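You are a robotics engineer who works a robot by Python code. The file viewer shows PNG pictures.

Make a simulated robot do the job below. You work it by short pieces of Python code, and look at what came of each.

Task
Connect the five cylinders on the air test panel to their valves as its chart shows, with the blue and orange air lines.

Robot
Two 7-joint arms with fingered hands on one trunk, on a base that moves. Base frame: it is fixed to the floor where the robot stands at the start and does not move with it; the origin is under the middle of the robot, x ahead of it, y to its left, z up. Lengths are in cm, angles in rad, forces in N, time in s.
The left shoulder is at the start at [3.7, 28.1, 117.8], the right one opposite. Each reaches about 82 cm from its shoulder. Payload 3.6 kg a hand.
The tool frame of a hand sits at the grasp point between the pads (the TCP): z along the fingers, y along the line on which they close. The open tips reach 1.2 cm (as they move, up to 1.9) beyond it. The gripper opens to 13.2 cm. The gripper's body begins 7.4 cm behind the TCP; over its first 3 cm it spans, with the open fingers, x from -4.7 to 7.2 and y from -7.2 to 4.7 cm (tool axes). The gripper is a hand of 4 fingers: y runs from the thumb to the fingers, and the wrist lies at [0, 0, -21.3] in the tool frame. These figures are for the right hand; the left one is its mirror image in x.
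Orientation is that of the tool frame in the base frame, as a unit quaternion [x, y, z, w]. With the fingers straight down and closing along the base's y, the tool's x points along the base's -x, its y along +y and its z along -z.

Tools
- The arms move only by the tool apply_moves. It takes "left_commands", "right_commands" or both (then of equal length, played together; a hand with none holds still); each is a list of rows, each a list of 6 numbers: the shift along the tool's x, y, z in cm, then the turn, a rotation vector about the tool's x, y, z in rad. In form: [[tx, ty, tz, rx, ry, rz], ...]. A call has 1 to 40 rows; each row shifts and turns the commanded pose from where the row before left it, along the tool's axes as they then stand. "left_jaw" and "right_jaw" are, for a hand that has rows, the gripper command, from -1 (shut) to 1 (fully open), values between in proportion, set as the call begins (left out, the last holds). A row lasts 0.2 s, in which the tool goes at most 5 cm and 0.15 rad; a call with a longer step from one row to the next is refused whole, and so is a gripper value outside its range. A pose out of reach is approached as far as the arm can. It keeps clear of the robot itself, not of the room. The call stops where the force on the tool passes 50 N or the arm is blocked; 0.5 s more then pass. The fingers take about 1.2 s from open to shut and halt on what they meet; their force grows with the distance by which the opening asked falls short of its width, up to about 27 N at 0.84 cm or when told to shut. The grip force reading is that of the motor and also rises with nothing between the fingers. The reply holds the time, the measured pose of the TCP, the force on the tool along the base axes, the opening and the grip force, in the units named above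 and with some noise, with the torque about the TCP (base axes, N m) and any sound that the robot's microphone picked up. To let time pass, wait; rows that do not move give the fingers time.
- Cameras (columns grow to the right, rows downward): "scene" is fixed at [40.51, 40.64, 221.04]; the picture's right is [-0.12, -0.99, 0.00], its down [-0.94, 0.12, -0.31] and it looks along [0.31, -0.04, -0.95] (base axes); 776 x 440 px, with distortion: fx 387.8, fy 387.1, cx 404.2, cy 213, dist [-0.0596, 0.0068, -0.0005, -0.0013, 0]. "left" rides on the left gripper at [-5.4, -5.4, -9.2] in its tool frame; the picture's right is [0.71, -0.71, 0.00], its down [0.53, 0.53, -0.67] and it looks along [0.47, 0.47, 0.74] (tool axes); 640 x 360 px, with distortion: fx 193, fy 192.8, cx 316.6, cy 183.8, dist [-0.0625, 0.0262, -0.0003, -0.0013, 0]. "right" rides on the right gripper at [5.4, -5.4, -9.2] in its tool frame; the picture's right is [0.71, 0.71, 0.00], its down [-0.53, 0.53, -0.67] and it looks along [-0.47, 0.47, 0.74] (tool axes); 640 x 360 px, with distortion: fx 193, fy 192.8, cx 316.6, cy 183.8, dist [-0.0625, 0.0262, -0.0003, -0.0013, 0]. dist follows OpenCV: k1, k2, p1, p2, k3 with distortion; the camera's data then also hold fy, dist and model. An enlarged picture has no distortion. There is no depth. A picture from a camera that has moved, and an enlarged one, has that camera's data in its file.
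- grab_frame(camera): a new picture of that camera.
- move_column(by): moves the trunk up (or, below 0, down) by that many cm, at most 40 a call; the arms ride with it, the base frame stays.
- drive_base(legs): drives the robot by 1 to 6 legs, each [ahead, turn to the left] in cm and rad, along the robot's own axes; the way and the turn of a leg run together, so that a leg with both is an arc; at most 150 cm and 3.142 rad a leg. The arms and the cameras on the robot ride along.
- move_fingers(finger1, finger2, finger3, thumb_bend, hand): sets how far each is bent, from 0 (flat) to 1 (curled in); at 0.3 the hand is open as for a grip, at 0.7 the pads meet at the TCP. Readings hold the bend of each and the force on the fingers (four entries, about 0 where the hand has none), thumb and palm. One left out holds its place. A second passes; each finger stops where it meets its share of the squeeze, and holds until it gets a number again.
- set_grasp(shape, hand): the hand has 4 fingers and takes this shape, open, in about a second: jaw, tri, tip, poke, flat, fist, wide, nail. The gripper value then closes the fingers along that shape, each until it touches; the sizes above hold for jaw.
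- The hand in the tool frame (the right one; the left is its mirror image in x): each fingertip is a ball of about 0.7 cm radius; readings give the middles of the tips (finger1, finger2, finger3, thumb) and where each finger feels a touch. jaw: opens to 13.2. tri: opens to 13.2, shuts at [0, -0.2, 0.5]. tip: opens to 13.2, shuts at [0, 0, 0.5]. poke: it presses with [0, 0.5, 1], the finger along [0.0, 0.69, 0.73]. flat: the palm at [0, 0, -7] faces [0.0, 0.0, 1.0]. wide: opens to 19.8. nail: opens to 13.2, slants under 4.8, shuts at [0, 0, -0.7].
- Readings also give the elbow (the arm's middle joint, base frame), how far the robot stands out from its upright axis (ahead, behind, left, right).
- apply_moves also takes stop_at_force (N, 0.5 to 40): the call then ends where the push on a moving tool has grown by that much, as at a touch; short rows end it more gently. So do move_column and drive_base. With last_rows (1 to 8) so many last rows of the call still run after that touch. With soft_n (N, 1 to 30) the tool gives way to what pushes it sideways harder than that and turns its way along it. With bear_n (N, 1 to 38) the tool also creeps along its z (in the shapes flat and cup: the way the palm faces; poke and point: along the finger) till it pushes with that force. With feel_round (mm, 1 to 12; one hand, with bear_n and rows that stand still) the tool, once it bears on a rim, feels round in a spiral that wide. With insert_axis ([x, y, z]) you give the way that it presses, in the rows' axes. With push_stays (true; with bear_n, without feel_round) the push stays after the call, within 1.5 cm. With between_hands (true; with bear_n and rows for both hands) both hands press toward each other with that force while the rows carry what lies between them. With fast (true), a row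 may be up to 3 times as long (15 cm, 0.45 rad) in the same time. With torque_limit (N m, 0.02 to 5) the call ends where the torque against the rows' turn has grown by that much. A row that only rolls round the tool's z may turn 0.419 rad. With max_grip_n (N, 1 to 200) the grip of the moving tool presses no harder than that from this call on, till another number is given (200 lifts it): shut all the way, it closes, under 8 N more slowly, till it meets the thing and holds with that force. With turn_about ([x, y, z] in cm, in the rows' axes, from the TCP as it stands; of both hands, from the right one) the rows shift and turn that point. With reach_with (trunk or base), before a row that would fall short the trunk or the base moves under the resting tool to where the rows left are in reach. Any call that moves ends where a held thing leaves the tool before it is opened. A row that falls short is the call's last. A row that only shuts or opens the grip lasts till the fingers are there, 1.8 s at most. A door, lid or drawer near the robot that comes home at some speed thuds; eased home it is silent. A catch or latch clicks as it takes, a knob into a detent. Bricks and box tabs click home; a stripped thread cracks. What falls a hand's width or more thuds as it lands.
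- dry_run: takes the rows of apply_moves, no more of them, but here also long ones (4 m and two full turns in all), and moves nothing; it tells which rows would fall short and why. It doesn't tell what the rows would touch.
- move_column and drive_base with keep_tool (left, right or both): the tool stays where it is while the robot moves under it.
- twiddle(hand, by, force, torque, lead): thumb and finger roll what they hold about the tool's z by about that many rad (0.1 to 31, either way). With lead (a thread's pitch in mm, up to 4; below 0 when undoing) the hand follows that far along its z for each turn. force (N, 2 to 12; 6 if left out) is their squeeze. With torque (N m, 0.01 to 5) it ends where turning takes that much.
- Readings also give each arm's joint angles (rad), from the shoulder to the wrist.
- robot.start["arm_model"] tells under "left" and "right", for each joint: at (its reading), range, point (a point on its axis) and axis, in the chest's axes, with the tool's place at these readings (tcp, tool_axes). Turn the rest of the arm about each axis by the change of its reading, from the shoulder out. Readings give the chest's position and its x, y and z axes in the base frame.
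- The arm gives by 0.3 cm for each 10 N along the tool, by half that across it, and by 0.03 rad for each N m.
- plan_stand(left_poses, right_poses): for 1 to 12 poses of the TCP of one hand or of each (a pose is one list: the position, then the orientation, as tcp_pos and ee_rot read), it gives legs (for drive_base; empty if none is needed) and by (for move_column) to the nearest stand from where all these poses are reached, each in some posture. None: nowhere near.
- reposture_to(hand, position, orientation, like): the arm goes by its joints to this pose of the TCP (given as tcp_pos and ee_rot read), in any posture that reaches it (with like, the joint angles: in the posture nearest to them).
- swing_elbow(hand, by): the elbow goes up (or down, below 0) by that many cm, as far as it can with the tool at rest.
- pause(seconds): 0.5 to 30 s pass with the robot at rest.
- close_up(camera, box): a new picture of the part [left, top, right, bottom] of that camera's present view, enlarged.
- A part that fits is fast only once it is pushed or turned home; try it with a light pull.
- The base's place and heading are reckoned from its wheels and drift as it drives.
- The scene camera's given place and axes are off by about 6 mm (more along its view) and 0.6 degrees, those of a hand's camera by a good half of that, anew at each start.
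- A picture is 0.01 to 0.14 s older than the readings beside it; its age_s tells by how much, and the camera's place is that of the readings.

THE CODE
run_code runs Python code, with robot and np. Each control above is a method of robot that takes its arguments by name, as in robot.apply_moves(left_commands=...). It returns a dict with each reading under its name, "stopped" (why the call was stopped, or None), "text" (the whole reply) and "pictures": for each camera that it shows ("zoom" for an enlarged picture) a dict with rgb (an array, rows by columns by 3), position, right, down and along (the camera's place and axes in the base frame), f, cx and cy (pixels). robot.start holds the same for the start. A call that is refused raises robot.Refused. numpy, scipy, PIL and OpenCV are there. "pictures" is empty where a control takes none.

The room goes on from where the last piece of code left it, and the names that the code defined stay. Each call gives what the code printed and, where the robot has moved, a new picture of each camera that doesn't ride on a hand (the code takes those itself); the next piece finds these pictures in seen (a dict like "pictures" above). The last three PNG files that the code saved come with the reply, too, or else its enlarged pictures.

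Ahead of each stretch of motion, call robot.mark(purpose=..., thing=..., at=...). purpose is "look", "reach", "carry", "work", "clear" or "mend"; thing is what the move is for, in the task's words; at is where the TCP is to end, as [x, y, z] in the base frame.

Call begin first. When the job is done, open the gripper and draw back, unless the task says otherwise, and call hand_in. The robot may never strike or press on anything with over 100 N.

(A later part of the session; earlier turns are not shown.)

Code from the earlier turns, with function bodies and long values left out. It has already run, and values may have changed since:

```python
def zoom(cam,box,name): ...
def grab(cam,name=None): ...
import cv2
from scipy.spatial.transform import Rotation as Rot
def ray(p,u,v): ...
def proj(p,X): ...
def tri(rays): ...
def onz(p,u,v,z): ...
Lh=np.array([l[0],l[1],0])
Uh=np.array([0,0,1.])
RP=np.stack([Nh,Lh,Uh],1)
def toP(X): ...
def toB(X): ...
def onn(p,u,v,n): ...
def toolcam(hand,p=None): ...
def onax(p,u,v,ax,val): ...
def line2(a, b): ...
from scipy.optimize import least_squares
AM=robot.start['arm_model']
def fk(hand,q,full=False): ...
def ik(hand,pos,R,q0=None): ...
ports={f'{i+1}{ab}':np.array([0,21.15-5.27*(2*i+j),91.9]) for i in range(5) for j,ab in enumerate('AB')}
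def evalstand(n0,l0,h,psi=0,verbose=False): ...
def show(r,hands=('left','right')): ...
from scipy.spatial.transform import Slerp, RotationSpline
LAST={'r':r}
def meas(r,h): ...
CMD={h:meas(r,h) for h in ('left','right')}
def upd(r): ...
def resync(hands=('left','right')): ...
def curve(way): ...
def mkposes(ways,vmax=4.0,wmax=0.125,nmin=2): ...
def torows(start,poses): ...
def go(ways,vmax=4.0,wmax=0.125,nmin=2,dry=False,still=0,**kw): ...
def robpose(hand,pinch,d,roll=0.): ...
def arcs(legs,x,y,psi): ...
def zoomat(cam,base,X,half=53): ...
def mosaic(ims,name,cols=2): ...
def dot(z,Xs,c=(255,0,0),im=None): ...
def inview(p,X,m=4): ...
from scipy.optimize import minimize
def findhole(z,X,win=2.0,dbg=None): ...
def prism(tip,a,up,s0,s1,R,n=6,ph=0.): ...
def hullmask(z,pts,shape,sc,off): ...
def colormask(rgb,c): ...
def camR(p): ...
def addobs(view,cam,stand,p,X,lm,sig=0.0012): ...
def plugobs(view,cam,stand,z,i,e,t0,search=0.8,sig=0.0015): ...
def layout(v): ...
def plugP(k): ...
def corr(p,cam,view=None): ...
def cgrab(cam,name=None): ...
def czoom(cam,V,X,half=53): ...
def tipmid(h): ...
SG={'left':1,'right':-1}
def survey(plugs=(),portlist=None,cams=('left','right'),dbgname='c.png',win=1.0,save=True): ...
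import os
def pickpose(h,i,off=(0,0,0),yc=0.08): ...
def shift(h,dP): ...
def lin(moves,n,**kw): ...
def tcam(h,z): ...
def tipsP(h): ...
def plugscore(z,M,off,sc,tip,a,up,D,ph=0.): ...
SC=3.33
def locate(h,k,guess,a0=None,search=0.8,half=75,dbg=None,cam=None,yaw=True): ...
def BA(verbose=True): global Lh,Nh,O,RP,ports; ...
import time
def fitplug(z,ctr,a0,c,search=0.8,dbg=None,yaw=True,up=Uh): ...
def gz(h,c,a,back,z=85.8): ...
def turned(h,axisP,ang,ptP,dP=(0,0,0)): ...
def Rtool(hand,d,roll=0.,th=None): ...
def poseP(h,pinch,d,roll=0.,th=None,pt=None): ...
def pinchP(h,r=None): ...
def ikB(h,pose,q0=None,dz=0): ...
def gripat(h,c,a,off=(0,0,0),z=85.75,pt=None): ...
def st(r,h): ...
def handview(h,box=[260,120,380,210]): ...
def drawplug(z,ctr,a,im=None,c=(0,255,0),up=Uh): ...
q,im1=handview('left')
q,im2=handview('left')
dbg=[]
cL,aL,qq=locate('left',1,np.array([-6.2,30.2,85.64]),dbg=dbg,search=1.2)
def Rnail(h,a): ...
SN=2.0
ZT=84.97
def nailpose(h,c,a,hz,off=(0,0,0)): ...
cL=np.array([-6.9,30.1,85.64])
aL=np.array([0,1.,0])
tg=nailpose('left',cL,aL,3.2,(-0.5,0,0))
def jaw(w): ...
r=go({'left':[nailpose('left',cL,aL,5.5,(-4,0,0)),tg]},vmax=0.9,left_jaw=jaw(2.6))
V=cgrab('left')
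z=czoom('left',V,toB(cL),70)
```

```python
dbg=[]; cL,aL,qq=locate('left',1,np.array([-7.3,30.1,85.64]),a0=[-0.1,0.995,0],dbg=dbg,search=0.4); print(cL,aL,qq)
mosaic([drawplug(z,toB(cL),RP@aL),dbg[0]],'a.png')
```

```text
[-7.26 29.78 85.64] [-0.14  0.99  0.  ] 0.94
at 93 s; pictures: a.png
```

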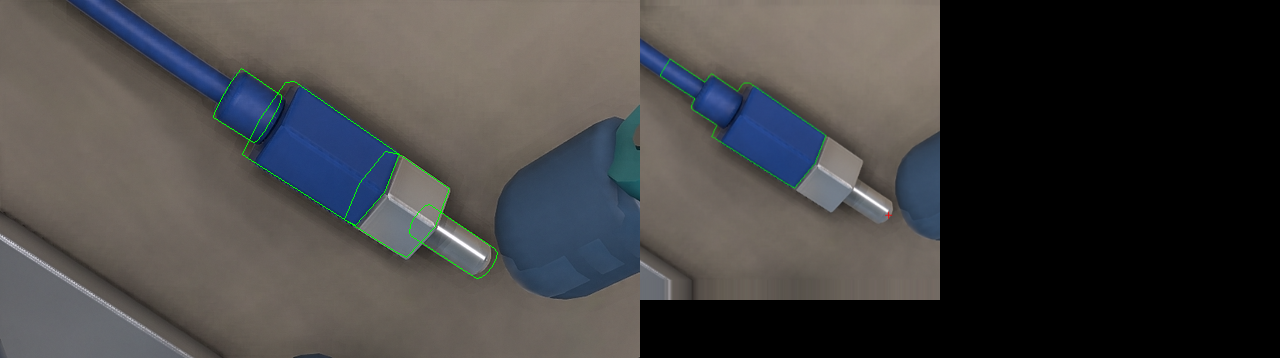

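```python
DIM=dict(Rc=0.735,s1=1.35,s2=2.33,s3=4.13,s4=4.8,rb=0.4,rs=0.3); SC=3.23; SN=1.95
cL=cL+aL*0.05
def still(h,n): return {h+'_commands':[[0.]*6]*n}
r=go({'left':[nailpose('left',cL,aL,1.6),nailpose('left',cL,aL,0.45)]},vmax=0.8,wmax=0.08,stop_at_force=4); st(r,'left')
r=upd(robot.apply_moves(**still('left',3),bear_n=3.5)); st(r,'left'); print(toP(r['left_tcp_pos']))
q,im1=handview('left',[240,110,400,230])
r=upd(robot.apply_moves(**still('left',6),left_jaw=-1,max_grip_n=5,bear_n=3.5)); st(r,'left'); print(toP(r['left_tcp_pos']),r['left_grip_width'],r['left_grip_force'],r['text'][-300:])
q,im2=handview('left',[240,110,400,230]); mosaic([im1,im2],'a.png')
```

```text
left P [-6.33 30.4  84.68] F [ 0.22 -0.36  1.2 ] tips [[-9.44, 0.01, -0.72], [-0.04, 1.91, -0.69], [9.57, 0.01, -0.92], [0.02, -2.0, -0.68]] bend [0.07, 0.67, 0.05, 0.56] ff [0.0, 0.0, 0.0, 0.0, 0.0, 0.0] touch None
left P [-6.25 30.31 84.45] F [0.17 1.6  4.  ] tips [[-9.62, 0.02, -0.88], [-0.04, 1.91, -0.69], [9.57, 0.01, -0.92], [0.02, -2.0, -0.68]] bend [0.04, 0.67, 0.05, 0.56] ff [0.0, 0.9, 0.0, 0.0, 1.3, 0.0] touch [None, [0.14, 1.86, -0.09], None, [0.08, -1.96, 0.01]]
[-7.38 31.16 85.  ]
left P [-6.27 30.23 84.41] F [-1.09  0.15  4.1 ] tips [[-9.62, 0.02, -0.88], [0.02, 1.21, -0.7], [8.57, 0.0, -0.08], [0.01, -1.15, -0.71]] bend [0.06, 0.72, 0.18, 0.61] ff [0.0, 6.0, 0.0, 0.0, 5.1, 0.0] touch [None, [-0.01, 0.86, -0.56], None, [-0.03, -0.73, -0.69]]
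[-7.4  31.09 84.96] 1.08 4.3 ow a turn about the tool's z of: [3.84, -2.094]
trunk travel left (down, up): [-53.6, 13.9]
robot x, y, heading: [27.05, 32.49, 0.231]
stands out: [56.4, 25.9, 52.0, 38.7]
chest position: [26.93, 32.88, 125.82]
chest axes: [[0.9732, 0.2297, -0.0063], [-0.2297, 0.9733, 0.0001], [0.0061, 0.0013, 1.0]]
at 98 s; pictures: scene, a.png
```

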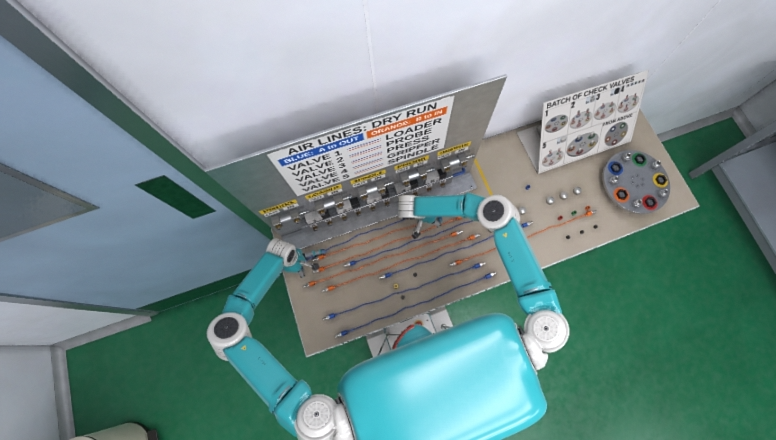

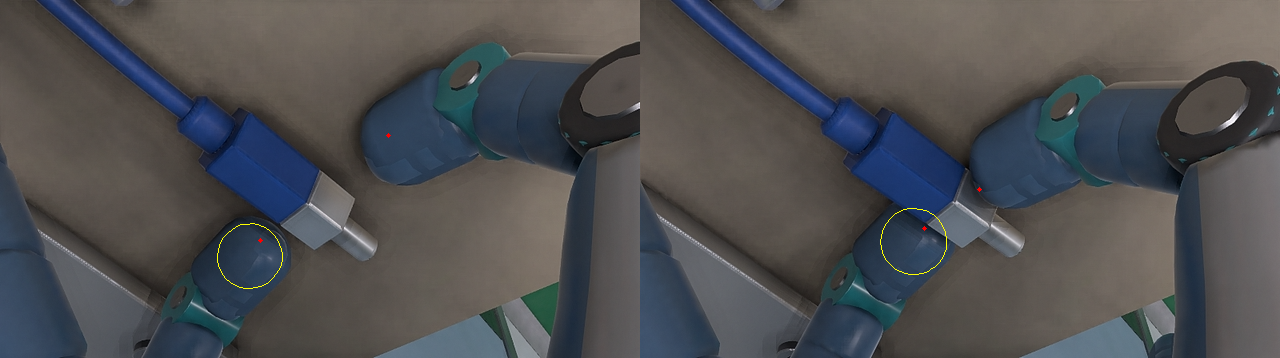

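```python
resync(['left'])
robot.mark(purpose='carry',thing='blue air line, left plug',at=list(shift('left',(-1,-1,5))[0]))
r=go({'left':[shift('left',(0,-0.2,2.0)),shift('left',(-1,-1,5))]},vmax=0.85); st(r,'left'); print(r['left_grip_width'],r['left_grip_force'])
q,im2=handview('left',[240,110,400,230]); mosaic([grab('left')['rgb'],im2],'a.png')
```

```text
left P [-7.35 29.26 89.32] F [0.14 1.51 0.8 ] tips [[-7.99, 0.04, 0.27], [0.02, 1.21, -0.7], [7.82, 0.04, 0.17], [0.01, -1.15, -0.71]] bend [0.23, 0.72, 0.24, 0.61] ff [0.0, 4.9, 0.0, 0.0, 4.9, 0.1] touch [None, [-0.03, 0.82, -0.65], None, [0.02, -0.67, -0.72]]
1.07 5.4
at 100 s; pictures: scene, a.png
```

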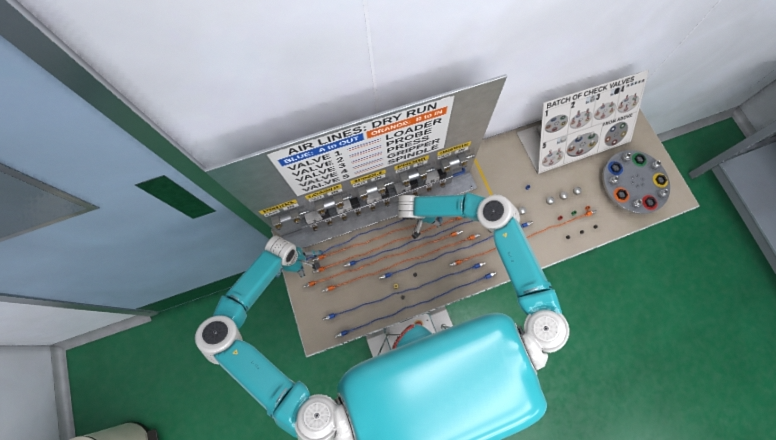

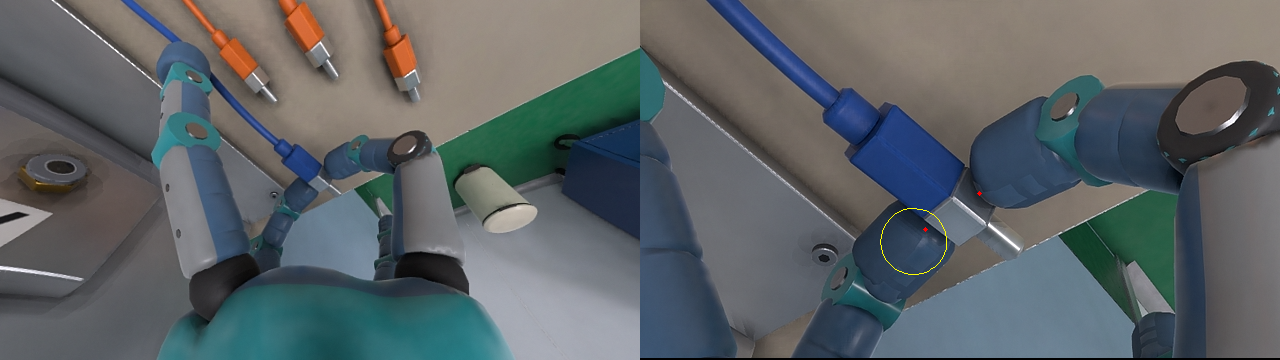

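```python
r=upd(robot.pause(seconds=0.5)); st(r,'left')
z1=zoom('scene',[280,200,440,290],'a.png')
z2=zoom('left',[60,0,380,200],'b.png')
```

```text
left P [-7.33 29.26 89.31] F [-0.26 -0.25 -0.8 ] tips [[-7.83, 0.05, 0.24], [0.02, 1.21, -0.7], [7.82, 0.04, 0.17], [0.01, -1.15, -0.71]] bend [0.23, 0.72, 0.24, 0.61] ff [0.0, 4.9, 0.2, 0.0, 4.9, 0.0] touch [None, [-0.03, 0.85, -0.71], None, [-0.03, -0.71, -0.68]]
at 100 s; pictures: scene, a.png, b.png
```

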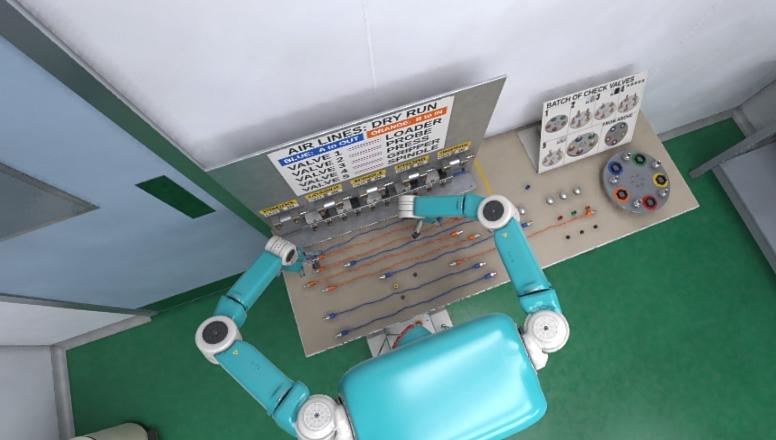

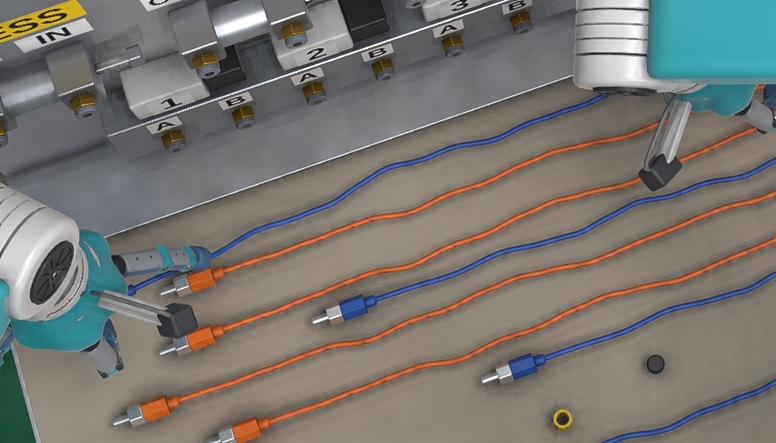

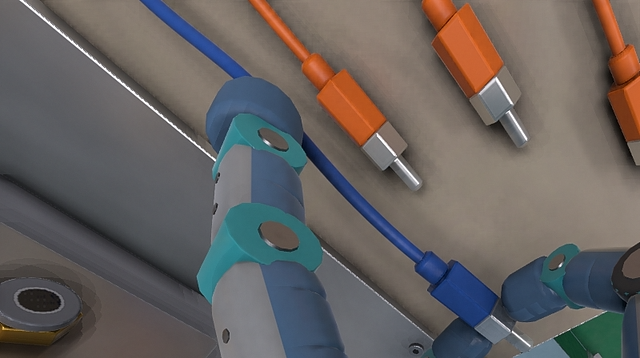

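```python
PSI=np.radians(18); SG_=3.6; GB=np.array([0,0,0.55])
OT={'left':'right','right':'left'}
def holdpose(h,G,a,back=0.,roll=0.,psi=None):
    """four-finger hand h with its grip point at G (panel frame), plug direction a"""
    R=RP@Rtool(h,a,roll,np.pi/2-(PSI if psi is None else psi)); return (toB(G)-R@(GB+[0,0,back]),R)
aH=np.array([0.42,0.907,0]); aH/=np.linalg.norm(aH)
HA=np.array([-12.5,17,100.]); poseA=(toB(HA),RP@Rnail('left',aH))
G=HA+[0,0,0.7]-aH*(SG_-SN)
wa=[shift('left',(-1.0,-2.5,4.5)),poseA]; wb=[shift('right',(-3,3,7)),holdpose('right',G,aH,14)]
for h,p in (('left',poseA),('right',wb[-1]),('right',holdpose('right',G,aH))):
    q,e,m,pts=ikB(h,p); print(h,round(e,2),round(m,2),q,pts[3],pts[5])
go({'left':wa,'right':wb},dry=True)
```

```text
left 0.0 0.73 [ 1.5   0.81 -1.56  1.73  1.61 -1.28  0.76] [-25.29  41.63 129.55] [-12.51  17.   121.29]
right 0.52 0.0 [ 0.   -0.4  -0.17  2.15  0.65 -1.47  3.  ] [-52.88 -14.6   97.42] [-27.48 -15.63 111.27]
right 0.84 0.0 [ 0.22 -0.4  -0.3   1.64  0.62 -1.04  3.  ] [-47.56 -13.89  98.69] [-21.61  -3.81 106.62]
29 rows; every row is in reach
left fingertips at the last pose, as now bent (base frame): [[65.6, 50.9, 99.5], [68.4, 58.4, 100.5], [68.8, 66.3, 99.7], [66.0, 58.8, 100.5]]
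right fingertips at the last pose, as now bent (base frame): [[64.7, 40.3, 104.7], [62.4, 43.9, 103.5], [62.2, 41.7, 107.3], [65.3, 43.9, 106.3]]
at 100 s; pictures: scene
```

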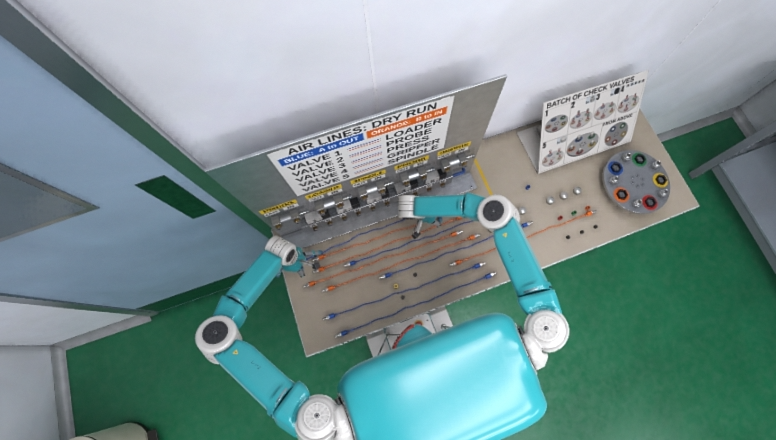

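```python
def iktrack(h,way,q0=None,start=None,verbose=True):
    r=LAST['r']; C=np.array(r['chest position']); A=np.array(r['chest axes']).T; lo,hi=np.array(AM[h]['range']).T
    q=np.array(r[h+'_joint angles']) if q0 is None else q0; prev=start or CMD[h]; res=[]
    for w in way:
        n=int(max(np.linalg.norm(w[0]-prev[0])/3,Rot.from_matrix(w[1]@prev[1].T).magnitude()/0.12))+1; sl=Slerp([0,1],Rot.from_matrix([prev[1],w[1]])); emax=0; q6min=9
        for t in np.linspace(0,1,n+1)[1:]:
            P=A.T@(prev[0]+(w[0]-prev[0])*t-C); R=A.T@sl(t).as_matrix(); qp=np.clip(q,lo+1e-3,hi-1e-3)
            def f(x):
                p,Rr=fk(h,x); return np.r_[p-P,20*Rot.from_matrix(Rr@R.T).as_rotvec(),0.5*(x-qp)]
            s=least_squares(f,qp,bounds=(lo,hi),max_nfev=20); q=s.x; emax=max(emax,np.linalg.norm(s.fun[:6])); q6min=min(q6min,abs(q[5]))
        if verbose: print(h,'err %.2f min|q6| %.2f'%(emax,q6min),q,'elbow',toP(C+A@fk(h,q,True)[2][3]))
        prev=w
    return q
iktrack('right',wb+[holdpose('right',G,aH),holdpose('right',ports['2A']-[8,0,0],[1,0,0]),holdpose('right',ports['2A']-[2.3,0,0],[1,0,0]),holdpose('right',ports['2A']-[12,0,-3],[1,0,0]),nailpose('right',np.array([-10,-23,0.]),[0,-1,0],12),nailpose('right',np.array([-7,-23,0.]),[0,-1,0],0)]);
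```

```text
right err 0.00 min|q6| 1.54 [ 1.52  0.5  -1.73  1.43  1.46 -1.63  1.24] elbow [-22.47 -30.33 126.66]
right err 0.03 min|q6| 0.03 [ 1.46  0.8  -1.89  2.2   2.56  0.62  2.84] elbow [-25.07 -39.72 127.35]
right err 0.00 min|q6| 0.52 [ 1.43  0.39 -1.82  1.69  2.62  0.52  2.89] elbow [-22.68 -27.99 122.63]
right err 0.08 min|q6| 0.67 [ 0.99 -0.11 -1.54  1.18  2.85  1.5   2.61] elbow [-30.99 -16.88 107.98]
right err 0.00 min|q6| 1.30 [ 1.04 -0.15 -1.47  0.95  2.86  1.3   2.61] elbow [-30.72 -15.44 109.18]
right err 0.00 min|q6| 1.40 [ 0.98 -0.08 -1.52  1.39  2.83  1.67  2.54] elbow [-30.89 -17.8  107.64]
right err 1.35 min|q6| 1.72 [ 0.85 -0.4   0.73  1.62  2.38  2.01  2.65] elbow [-33.9  -13.54 106.8 ]
right err 0.00 min|q6| 1.70 [ 0.77 -0.34  0.78  1.29  2.5   1.7   2.78] elbow [-34.65 -15.79 104.76]
at 100 s; pictures: none, as the robot has not moved
```

```python
ang=np.radians(35); aH=np.array([np.cos(ang),np.sin(ang),0])
HA=np.array([-12.5,14,101.]); poseA=(toB(HA),RP@Rnail('left',aH))
G=HA+[0,0,0.7]-aH*(SG_-SN)
wa=[shift('left',(-1.0,-2.5,4.5)),poseA]; wb=[shift('right',(-3,3,7)),holdpose('right',G,aH,13)]
iktrack('left',wa+[nailpose('left',np.array([-12,20,0.]),aH,22),holdpose('left',np.array([-14,-8,101]),aH*[1,-1,1],13),holdpose('left',np.array([-14,-8,101]),aH*[1,-1,1],0),holdpose('left',ports['PROBE_OUT']-[2.3,0,0],[1,0,0])]);
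iktrack('right',wb+[holdpose('right',G,aH),holdpose('right',ports['2A']-[8,0,0],[1,0,0]),holdpose('right',ports['2A']-[2.3,0,0],[1,0,0]),holdpose('right',ports['2A']-[12,0,-3],[1,0,0]),nailpose('right',np.array([-10,-23,0.]),[0,-1,0],12),nailpose('right',np.array([-7,-23,0.]),[0,-1,0],0)]);
go({'left':wa,'right':wb},dry=True)
```

```text
left err 0.00 min|q6| 1.20 [ 1.29  0.96 -1.5   1.6   1.54 -1.23  1.03] elbow [-28.51  47.15 125.35]
left err 0.00 min|q6| 1.25 [ 1.47  0.74 -1.46  1.69  1.58 -1.37  0.28] elbow [-24.45  39.72 128.14]
left err 0.00 min|q6| 1.38 [ 1.52  0.94 -1.4   1.72  1.68 -1.45  0.12] elbow [-27.04  44.6  131.49]
left err 0.00 min|q6| 1.41 [ 1.78  0.22 -2.13  2.4  -0.05 -1.73  0.03] elbow [-23.23  22.53 131.38]
left err 0.00 min|q6| 1.31 [ 1.75  0.16 -2.11  1.92 -0.04 -1.31  0.03] elbow [-23.42  21.09 129.79]
left err 0.01 min|q6| 1.33 [ 1.71 -0.16 -1.86  1.12  0.53 -1.36 -0.26] elbow [-27.14  12.27 125.93]
right err 0.00 min|q6| 1.54 [ 1.52  0.5  -1.73  1.43  1.46 -1.63  1.24] elbow [-22.47 -30.33 126.66]
right err 0.00 min|q6| 1.58 [ 2.32 -0.17 -2.25  2.32  0.29 -1.58  0.67] elbow [-33.29  -5.69 140.38]
right err 0.00 min|q6| 1.21 [ 2.19 -0.22 -2.38  1.83  0.22 -1.21  0.6 ] elbow [-31.47  -5.83 136.55]
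right err 0.01 min|q6| 1.22 [ 1.73 -0.4  -2.39  1.16  0.77 -1.3   0.24] elbow [-31.09  -5.4  122.94]
right err 0.01 min|q6| 1.14 [ 1.64 -0.38 -2.45  0.94  0.75 -1.14  0.12] elbow [-30.46  -6.67 120.96]
right err 0.01 min|q6| 1.22 [ 1.86 -0.38 -2.28  1.37  0.81 -1.42  0.3 ] elbow [-31.33  -4.59 126.5 ]
right err 0.00 min|q6| 1.13 [ 1.49  0.98 -1.72  1.67  1.66 -1.13  0.95] elbow [-27.52 -43.92 130.34]
right err 0.00 min|q6| 0.98 [ 1.29  0.75 -1.75  1.3   1.61 -0.98  0.82] elbow [-25.6  -39.79 122.16]
27 rows; right hand would fall short: row 17, 18, 19, 20 (row 17: the arm would meet the robot's body; short by 1.2 cm and 0.105 rad; another posture of the arm reaches the last pose; with reach_with the robot looks for a place from which the rows are in reach)
left fingertips at the last pose, as now bent (base frame): [[62.6, 49.8, 100.5], [68.8, 54.8, 101.4], [73.2, 61.5, 100.6], [67.0, 56.4, 101.5]]
right fingertips at the last pose, as now bent (base frame): [[57.1, 41.8, 105.4], [57.0, 46.1, 104.2], [55.7, 44.2, 107.9], [59.5, 44.6, 106.9]]
at 100 s; pictures: scene
```

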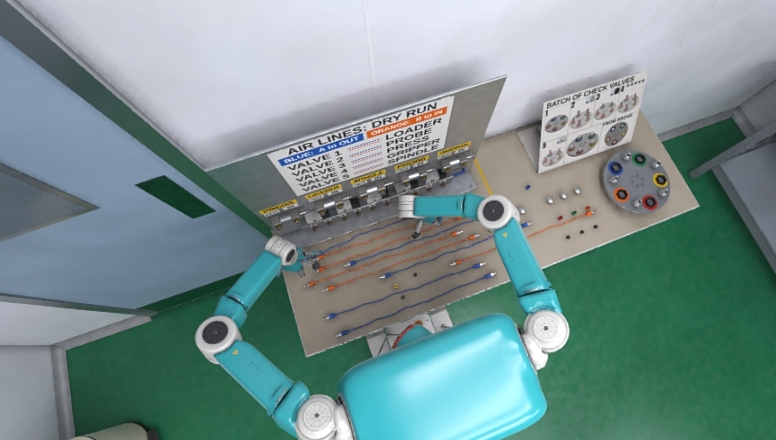

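```python
ang=np.radians(55); aH=np.array([np.cos(ang),np.sin(ang),0])
HA=np.array([-12.0,15,101.]); poseA=(toB(HA),RP@Rnail('left',aH))
G=HA+[0,0,0.7]-aH*(SG_-SN)
mid=(toB([-13,-10,100]),RP@Rtool('right',[1,0.15,0],0,np.radians(35)))
wa=[shift('left',(-0.5,-1,3)),nailpose('left',np.array([-11,21,0.]),[0.25,1,0],13),poseA]; wb=[shift('right',(-2,2,6)),mid,holdpose('right',G,aH,13)]
iktrack('right',wb+[holdpose('right',G,aH),holdpose('right',ports['2A']-[8,0,0],[1,0,0]),holdpose('right',ports['2A']-[2.3,0,0],[1,0,0])]);
go({'left':wa,'right':wb},dry=True)
go({'left':wa+[poseA],'right':wb+[holdpose('right',G,aH)]},dry=True)
```

```text
right err 0.00 min|q6| 1.54 [ 1.5   0.5  -1.74  1.38  1.45 -1.6   1.2 ] elbow [-22.53 -30.54 126.04]
right err 0.00 min|q6| 0.95 [ 1.89  0.64 -2.11  2.14  0.76 -0.95 -0.22] elbow [-24.42 -31.82 138.36]
right err 0.01 min|q6| 0.98 [ 1.65  0.64 -2.07  2.31 -0.44 -1.04 -0.19] elbow [-23.24 -33.81 131.17]
right err 0.00 min|q6| 0.83 [ 1.6   0.34 -1.98  1.81 -0.37 -0.83 -0.12] elbow [-22.28 -25.28 127.2 ]
right err 0.00 min|q6| 0.96 [ 1.29 -0.15 -1.87  1.18  0.11 -1.52 -0.22] elbow [-28.2  -13.9  114.42]
right err 0.00 min|q6| 1.32 [ 1.29 -0.17 -1.86  0.95  0.13 -1.32 -0.26] elbow [-28.5  -13.23 114.52]
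32 rows; every row is in reach
left fingertips at the last pose, as now bent (base frame): [[65.2, 49.4, 100.5], [69.3, 56.3, 101.5], [71.1, 64.1, 100.6], [67.0, 57.2, 101.5]]
right fingertips at the last pose, as now bent (base frame): [[62.7, 40.1, 105.4], [61.2, 44.0, 104.1], [60.6, 41.9, 107.9], [64.0, 43.5, 106.9]]
35 rows; every row is in reach
left fingertips at the last pose, as now bent (base frame): [[65.2, 49.4, 100.5], [69.3, 56.3, 101.5], [71.1, 64.1, 100.6], [67.0, 57.2, 101.5]]
right fingertips at the last pose, as now bent (base frame): [[67.4, 51.5, 101.3], [65.8, 55.5, 100.1], [65.2, 53.3, 103.9], [68.7, 55.0, 102.9]]
at 100 s; pictures: scene
```

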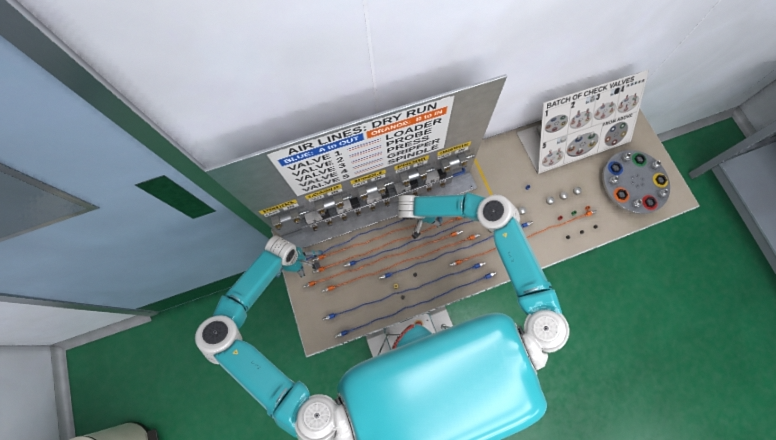

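```python
robot.mark(purpose='carry',thing='blue air line, left plug (to hand it to the right hand)',at=list(poseA[0]))
r=go({'left':wa,'right':wb}); st(r,'left')
robot.mark(purpose='reach',thing='blue air line, left plug (right hand takes it)',at=list(holdpose('right',G,aH)[0]))
r=upd(robot.set_grasp(shape='jaw',hand='right')); st(r,'right'); print(r['right_joint angles'],toP(r['right_elbow']))
VL=cgrab('left'); VR=cgrab('right')
mosaic([VL['rgb'],VR['rgb'],zoom('left',[240,110,400,230],'x.png')['rgb'],zoomat('right',VR,toB(G),70)['rgb']],'a.png'); os.remove('x.png')
```

```text
left P [-11.8   13.58 100.24] F [-0.48 -0.3  -0.8 ] tips [[-7.83, 0.05, 0.24], [0.02, 1.21, -0.7], [7.82, 0.04, 0.17], [0.01, -1.15, -0.71]] bend [0.24, 0.72, 0.24, 0.61] ff [0.0, 4.8, 0.0, 0.0, 4.9, 0.0] touch [None, [-0.06, 0.84, -0.71], None, [0.01, -0.7, -0.74]]
right P [-20.53   3.25 104.2 ] F [ 0.3  -0.48 -0.7 ] tips [[6.99, -0.01, 0.65], [0.01, 7.06, 0.59], [-6.97, -0.01, 0.66], [0.0, -7.21, 0.68]] bend [0.31, 0.31, 0.32, 0.31] ff [0.0, 0.1, 0.1, 0.0, 0.0, 0.0] touch None
[1.627, 0.648, -2.046, 2.316, -0.428, -1.037, -0.23] [-23.24 -34.18 130.54]
at 109 s; pictures: scene, a.png
```

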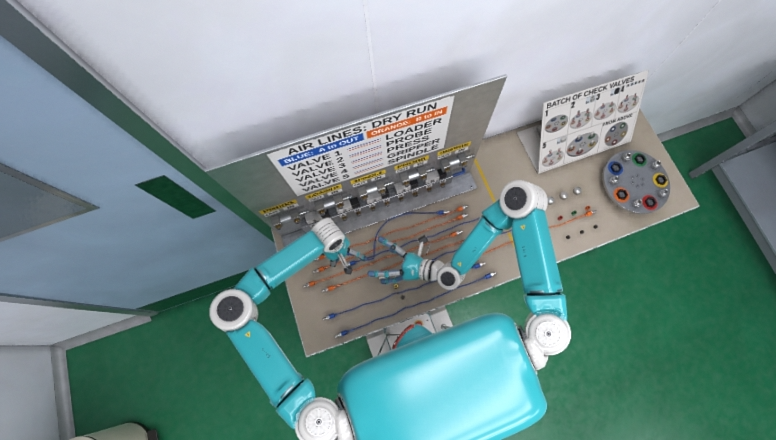

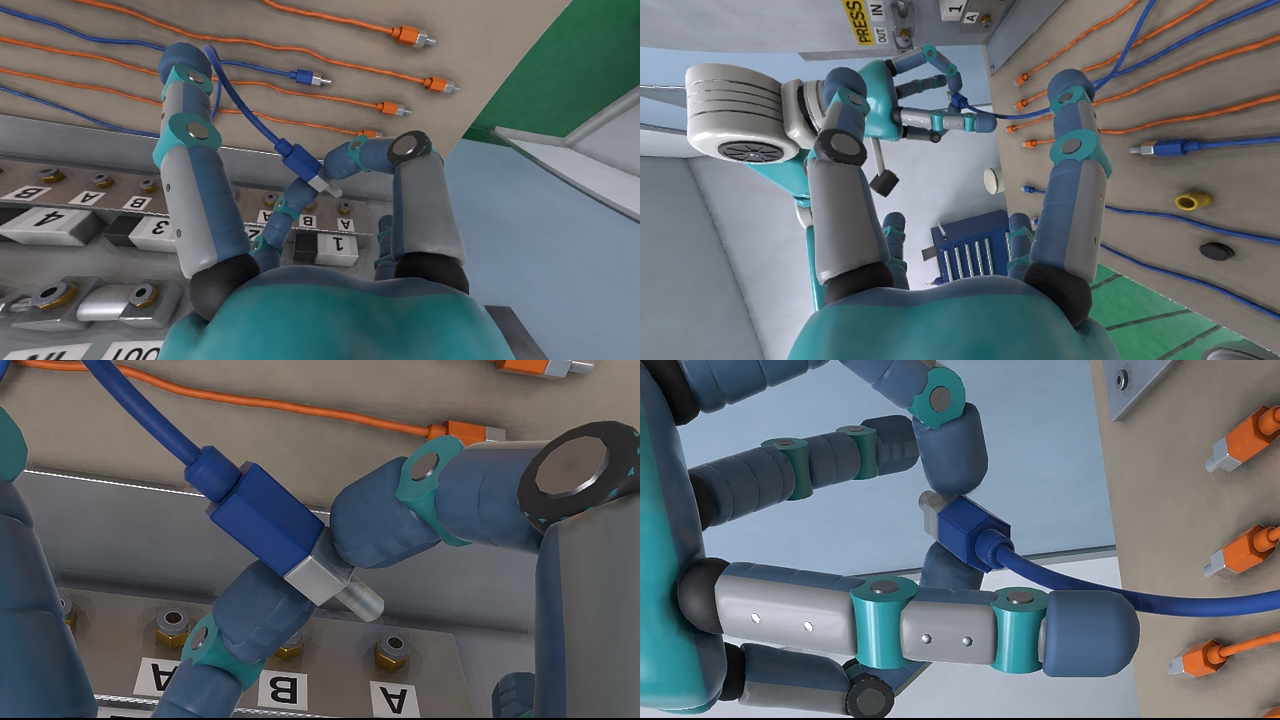

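```python
def weights(rgb,c):
    x=cv2.GaussianBlur(rgb.astype(np.float32),(0,0),0.8)+2; R,G_,B=x[...,0],x[...,1],x[...,2]
    fing=((B/G_>1.18)&(B/R>1.45))|((G_/R>1.6)&(B/R>1.5))
    if c=='b': M=(B/R>2.0)&(B/G_>1.72)
    else: M=(R/B>2.1)&(R/G_>1.5)
    dark=(x.max(2)<40)
    return np.where(M,1.,np.where(fing|dark,-0.12,-1.)).astype(np.float32)
def fit3d(zs,ctr,a0,c,prior=None,dbg=None,shift_sig=0.12,starts=None):
    """zs[0] is the reference view. ctr,a0 in base frame. returns sleeve centre, axis, quality"""
    a0=a0/np.linalg.norm(a0); e1=np.cross(Uh,a0); e1/=np.linalg.norm(e1); e2=np.cross(a0,e1); Vw=[]
    for z in zs:
        ppc=z['f']/((ctr-z['position'])@z['along']); sc=min(1.0,45/ppc); W=weights(z['rgb'],c)
        u=proj(z,ctr); w=5*ppc; H_,W_=W.shape; x0,y0=np.clip(u-w,0,[W_,H_]).astype(int); x1,y1=np.clip(u+w,0,[W_,H_]).astype(int)
        Wc=cv2.resize(W[y0:y1,x0:x1],None,fx=sc,fy=sc,interpolation=cv2.INTER_AREA); Vw.append((z,Wc,np.array([x0,y0]),sc,(ppc*sc)**2))
    def mk(v):
        a=Rot.from_rotvec(e2*v[3]*0.4-e1*v[4]*0.4).apply(a0); return ctr+a0*v[0]+e1*v[1]+e2*v[2],a
    def sh(v,k): return 0 if k==0 else zs[k]['right']*v[4+2*k]*0.3+zs[k]['down']*v[5+2*k]*0.3
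    def cost(v):
        cc,a=mk(v); J=0
        for k,(z,Wc,off,sc,A) in enumerate(Vw):
            m=plugscore(z,Wc,off,sc,cc+sh(v,k)+a*SC,a,e2,DIM,v[5]); J-=Wc[m].sum()/A
        J+=0.02*np.sum((v[6:]*0.3/shift_sig)**2)
        if prior is not None: J+=0.02*prior(cc,a)
        return J
    n=6+2*(len(zs)-1); best=None
    for s in (starts or [(0,0)]):
        for ph in (0,0.52):
            v=np.zeros(n); v[3],v[4],v[5]=s[0]/0.4,s[1]/0.4,ph
            o=minimize(cost,v,method='Nelder-Mead',options=dict(initial_simplex=np.r_[[v],v+0.3*np.eye(n)],maxfev=350,xatol=1e-2,fatol=1e-3))
            if best is None or o.fun<best.fun: best=o
    v=best.x
    for st_ in (0.15,0.06): v=minimize(cost,v,method='Nelder-Mead',options=dict(initial_simplex=np.r_[[v],v+st_*np.eye(n)],maxfev=600,xatol=3e-3,fatol=2e-4,adaptive=True)).x
    cc,a=mk(v)
    if dbg is not None:
        for k,z in enumerate(zs):
            im=z['rgb'].copy(); tip=cc+sh(v,k)+a*SC
            for s0,s1,R,nn in ((0,DIM['s1'],0.29,12),(DIM['s1'],DIM['s3'],DIM['Rc'],6),(DIM['s3'],DIM['s4'],0.4,12)):
                h=cv2.convexHull(np.round(proj(z,prism(tip,a,e2,s0,s1,R,nn,v[5]))).astype(np.int32)); cv2.polylines(im,[h],True,(0,255,0),1)
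            dbg.append(im)
    return cc,a,-cost(v),v[6:]*0.3
def angs(a): a=a@RP; return np.degrees([np.arctan2(a[1],a[0]),np.arcsin(a[2])])
def campose(V,h):
    # tool pose that belongs to this picture's camera reading
    T=toolcam(h); Rc=V['raw'][1]@camR(T).T; return V['raw'][0]-Rc@T['position'],Rc
def plugA(h,c,other=True,pitch0=0.3):
    Vh=cgrab(h); p,R=campose(Vh,h); pin=p+R@np.array([0,0,-0.7]); a0=R[:,0]*SG[h]
    a0=Rot.from_rotvec(np.cross(a0,Uh)*pitch0).apply(a0); ctr=pin-a0*(SC-SN)
    zs=[czoom(h,Vh,ctr,70)]
    if other:
        Vo=cgrab(OT[h]); zs.append(czoom(OT[h],Vo,ctr,53))
    def prior(cc,a):
        d=pin-cc; perp=d-a*(d@a); return (perp@R[:,1]/0.1)**2+(perp@perp)/0.2**2+((d@a-(SC-SN))/0.4)**2+(a@R[:,1]/0.12)**2
    dbg=[]; cc,a,q,s=fit3d(zs,ctr,a0,c,prior,dbg)
    print('A-held: centre',toP(cc),'yaw/pitch',angs(a),'q %.2f'%q,'shift',s,'pinch at s=%.2f'%(SC-(pin-cc)@a))
    return cc+(s[0]*zs[1]['right']+s[1]*zs[1]['down'] if other else 0),a,dbg
t0=time.time(); cc,aa,dbg=plugA('left','b'); print(time.time()-t0); mosaic(dbg,'a.png')
```

```text
A-held: centre [-12.87  13.79 101.11] yaw/pitch [55.56 10.07] q 5.71 shift [-0.1 -0. ] pinch at s=1.83
8.189548015594482
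at 109 s; pictures: a.png
```

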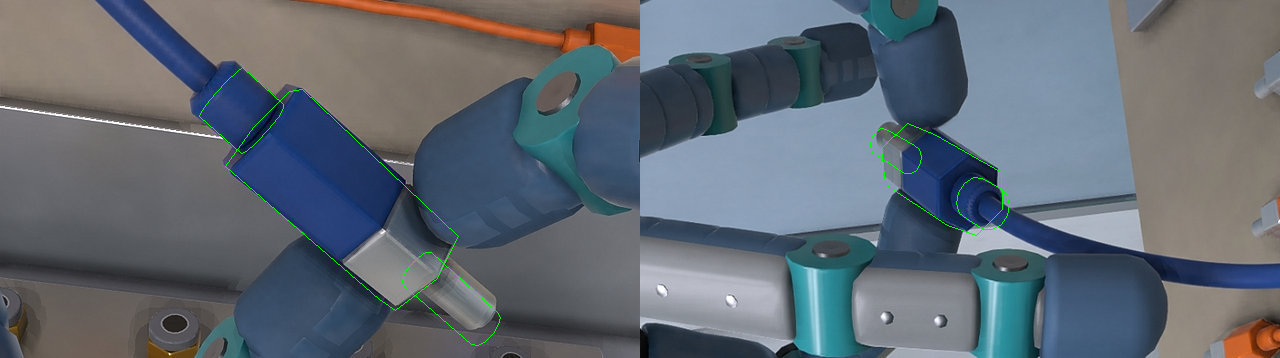

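```python
aP=aa@RP; aP=np.array([aP[0],aP[1],np.tan(np.radians(12))*np.hypot(aP[0],aP[1])]); aP/=np.linalg.norm(aP)
SG_=3.5; PSI=np.radians(22)
G=toP(cc)-aP*(SG_-SC)
r=go({'right':[holdpose('right',G,aP,9),holdpose('right',G,aP,2.5)]},vmax=1.6,right_jaw=jaw(4.8),stop_at_force=4); st(r,'right'); st(r,'left')
cc,aa,dbg=plugA('left','b',pitch0=0.22)
mosaic([grab('left')['rgb'],grab('right')['rgb']]+dbg,'a.png')
```

```text
right P [-14.78  11.48 100.12] F [-0.01  0.41  0.5 ] tips [[2.99, -0.02, 0.51], [-0.04, 3.14, 0.62], [-3.03, -0.01, 0.51], [0.02, -3.09, 0.5]] bend [0.56, 0.55, 0.56, 0.55] ff [0.0, 0.0, 0.1, 0.1, 0.0, 0.0] touch None
left P [-11.81  13.42 100.28] F [ 0.36  0.22 -0.6 ] tips [[-7.83, 0.05, 0.24], [0.02, 1.21, -0.7], [7.82, 0.04, 0.17], [0.01, -1.15, -0.71]] bend [0.24, 0.72, 0.24, 0.61] ff [0.0, 4.9, 0.0, 0.1, 4.8, 0.0] touch [None, [-0.02, 0.84, -0.68], None, [0.05, -0.72, -0.73]]
A-held: centre [-13.01  13.71 101.18] yaw/pitch [55.79  9.39] q 4.76 shift [-0.05 -0.19] pinch at s=1.75
at 114 s; pictures: scene, a.png
```

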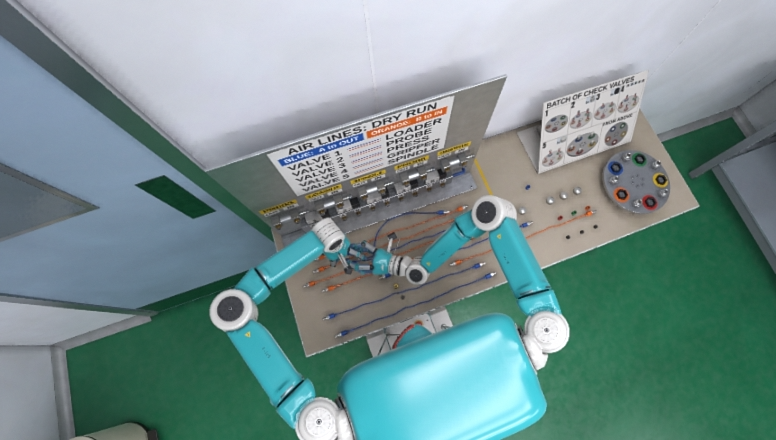

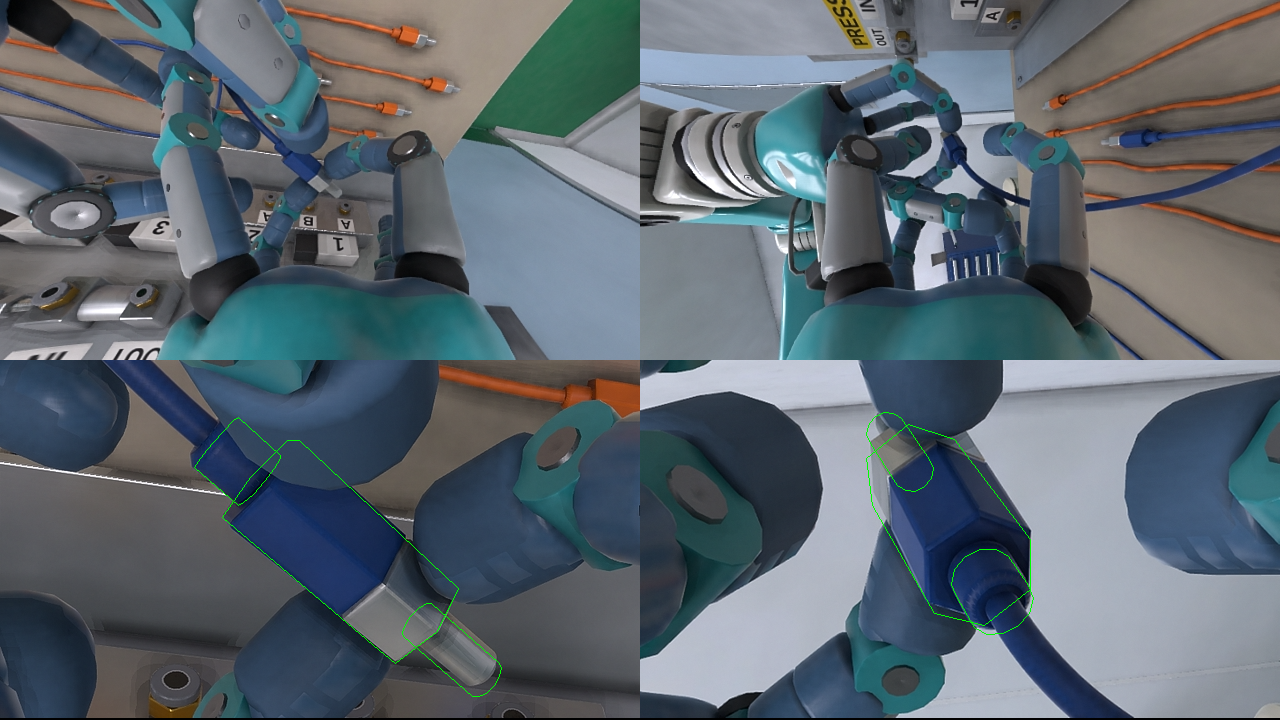

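```python
G=toP(cc)*0.5+0.5*(G+aP*(SG_-SC))-aP*(SG_-SC)
r=go({'right':[holdpose('right',G,aP,0)]},vmax=0.8,right_jaw=jaw(3.6),stop_at_force=3); st(r,'right')
r=upd(robot.apply_moves(**still('right',5),right_jaw=-1,max_grip_n=16)); st(r,'right'); st(r,'left'); print(r['right_grip_width'],r['right_grip_force'])
mosaic([zoom('left',[240,110,400,230],'a.png')['rgb'],zoom('right',[250,110,390,220],'a.png')['rgb']],'a.png')
```

```text
right P [-13.3   13.58  99.55] F [-0.49  0.53 -0.6 ] tips [[2.47, -0.04, 0.53], [0.09, 2.38, 0.47], [-2.49, 0.01, 0.49], [-0.02, -2.51, 0.45]] bend [0.59, 0.59, 0.59, 0.59] ff [0.1, 0.0, 0.1, 0.0, 0.1, 0.1] touch None
right P [-13.32  13.6   99.58] F [ 0.31  0.44 -0.1 ] tips [[1.02, 0.03, 0.6], [-0.09, 0.62, 0.39], [-1.04, -0.01, 0.48], [-0.04, -1.42, 0.48]] bend [0.68, 0.71, 0.69, 0.65] ff [8.7, 9.4, 10.4, 0.0, 12.3, 0.0] touch [[0.73, -0.21, 0.45], [0.04, 0.15, 0.38], [-0.64, -0.17, 0.47], [0.06, -1.09, 0.46]]
left P [-11.81  13.39 100.27] F [ 0.33 -0.79  0.1 ] tips [[-7.83, 0.05, 0.24], [0.02, 1.21, -0.7], [7.82, 0.04, 0.17], [0.01, -1.15, -0.71]] bend [0.24, 0.72, 0.24, 0.61] ff [0.1, 4.4, 0.0, 0.1, 3.6, 0.0] touch [None, [0.06, 0.62, -0.71], None, [-0.02, -0.62, -0.54]]
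1.13 11.2
at 117 s; pictures: scene, a.png
```

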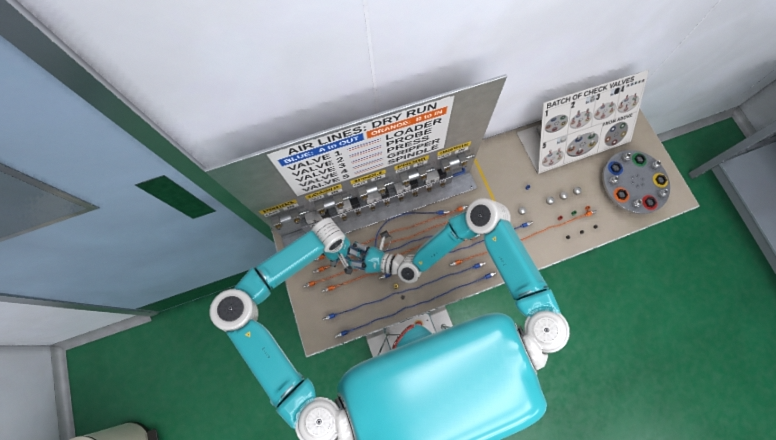

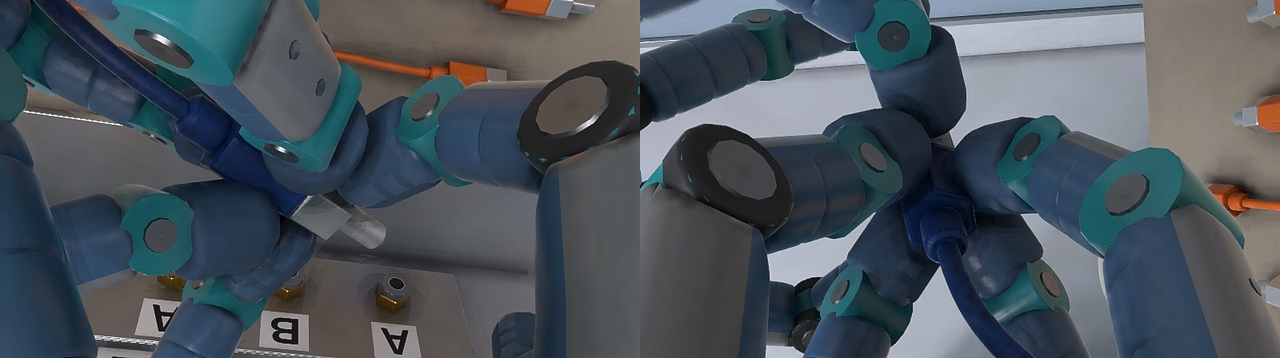

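```python
robot.mark(purpose='clear',thing='blue air line, left plug (left hand lets go)',at=list(shift('left',aH*3+[0,0,8])[0]))
r=upd(robot.apply_moves(**still('left',2),left_jaw=jaw(3.4))); st(r,'left')
r=go({'left':[shift('left',aH*0.7+[0,0,2.5]),shift('left',aH*3+[-0.5,0,8])]},vmax=2.0,stop_at_force=4); st(r,'left'); st(r,'right')
def plugB(h,c,other=True,a_tool=None,s0=None):
    Vh=cgrab(h); p,R=campose(Vh,h); t=np.array(LAST['r'][h+'_fingertips']); g=np.array([(t[0,0]+t[2,0])/2,(t[1,1]+t[3,1])/2,t[:,2].mean()])
    gp=p+R@g; a0=R@(Rtool(h,[1,0,0],0,np.pi/2-PSI).T@[1,0,0] if a_tool is None else a_tool); ctr=gp+a0*(SG_-SC)
    zs=[czoom(h,Vh,ctr,70)]
    if other:
        Vo=cgrab(OT[h]); zs.append(czoom(OT[h],Vo,ctr,53))
    def prior(cc,a):
        d=gp-cc; perp=d-a*(d@a); return (perp@perp)/0.12**2+((d@a-(SC-SG_))/0.4)**2
    dbg=[]; cc,a,q,s=fit3d(zs,ctr,a0,c,prior,dbg)
    ct=R.T@(cc-p); at=R.T@a
    print('B-held: centre',toP(cc),'yaw/pitch',angs(a),'q %.2f'%q,'shift',s,'tool c',ct,'a',at,'grip at s=%.2f'%(SC-(gp-cc)@a))
    return ct,at,dbg,zs
ct,at,dbg,zs=plugB('right','b'); mosaic([grab('left')['rgb'],grab('right')['rgb']]+dbg[::-1],'a.png')
```

```text
left P [-11.84  13.52 100.1 ] F [ 1.36  2.76 -1.4 ] tips [[-9.25, -0.02, -0.43], [-0.02, 2.34, -0.59], [9.1, 0.05, -0.5], [0.0, -2.39, -0.7]] bend [0.1, 0.64, 0.1, 0.53] ff [0.0, 0.1, 0.1, 0.0, 0.0, 0.0] touch [[-9.85, 0.23, -0.49], None, None, None]
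left P [-10.69  15.8  108.06] F [-0.08 -0.8   0.4 ] tips [[-9.11, 0.0, -0.53], [-0.02, 2.34, -0.59], [9.0, 0.01, -0.37], [0.0, -2.39, -0.7]] bend [0.09, 0.64, 0.11, 0.53] ff [0.0, 0.0, 0.0, 0.0, 0.1, 0.0] touch None
right P [-13.17  13.41  99.47] F [ 0.33  0.54 -0.1 ] tips [[1.02, 0.03, 0.6], [0.02, 0.69, 0.51], [-1.04, -0.01, 0.48], [-0.01, -1.35, 0.46]] bend [0.68, 0.7, 0.69, 0.65] ff [10.1, 6.8, 10.5, 0.0, 14.2, 0.0] touch [[0.72, -0.17, 0.4], [0.06, 0.34, 0.44], [-0.6, -0.13, 0.51], [-0.05, -1.04, 0.5]]
B-held: centre [-13.23  13.24 101.22] yaw/pitch [57.2   0.87] q 3.28 shift [0.19 0.04] tool c [-0.11 -0.18  0.12] a [-0.16 -0.12  0.98] grip at s=2.84
at 123 s; pictures: scene, a.png
```

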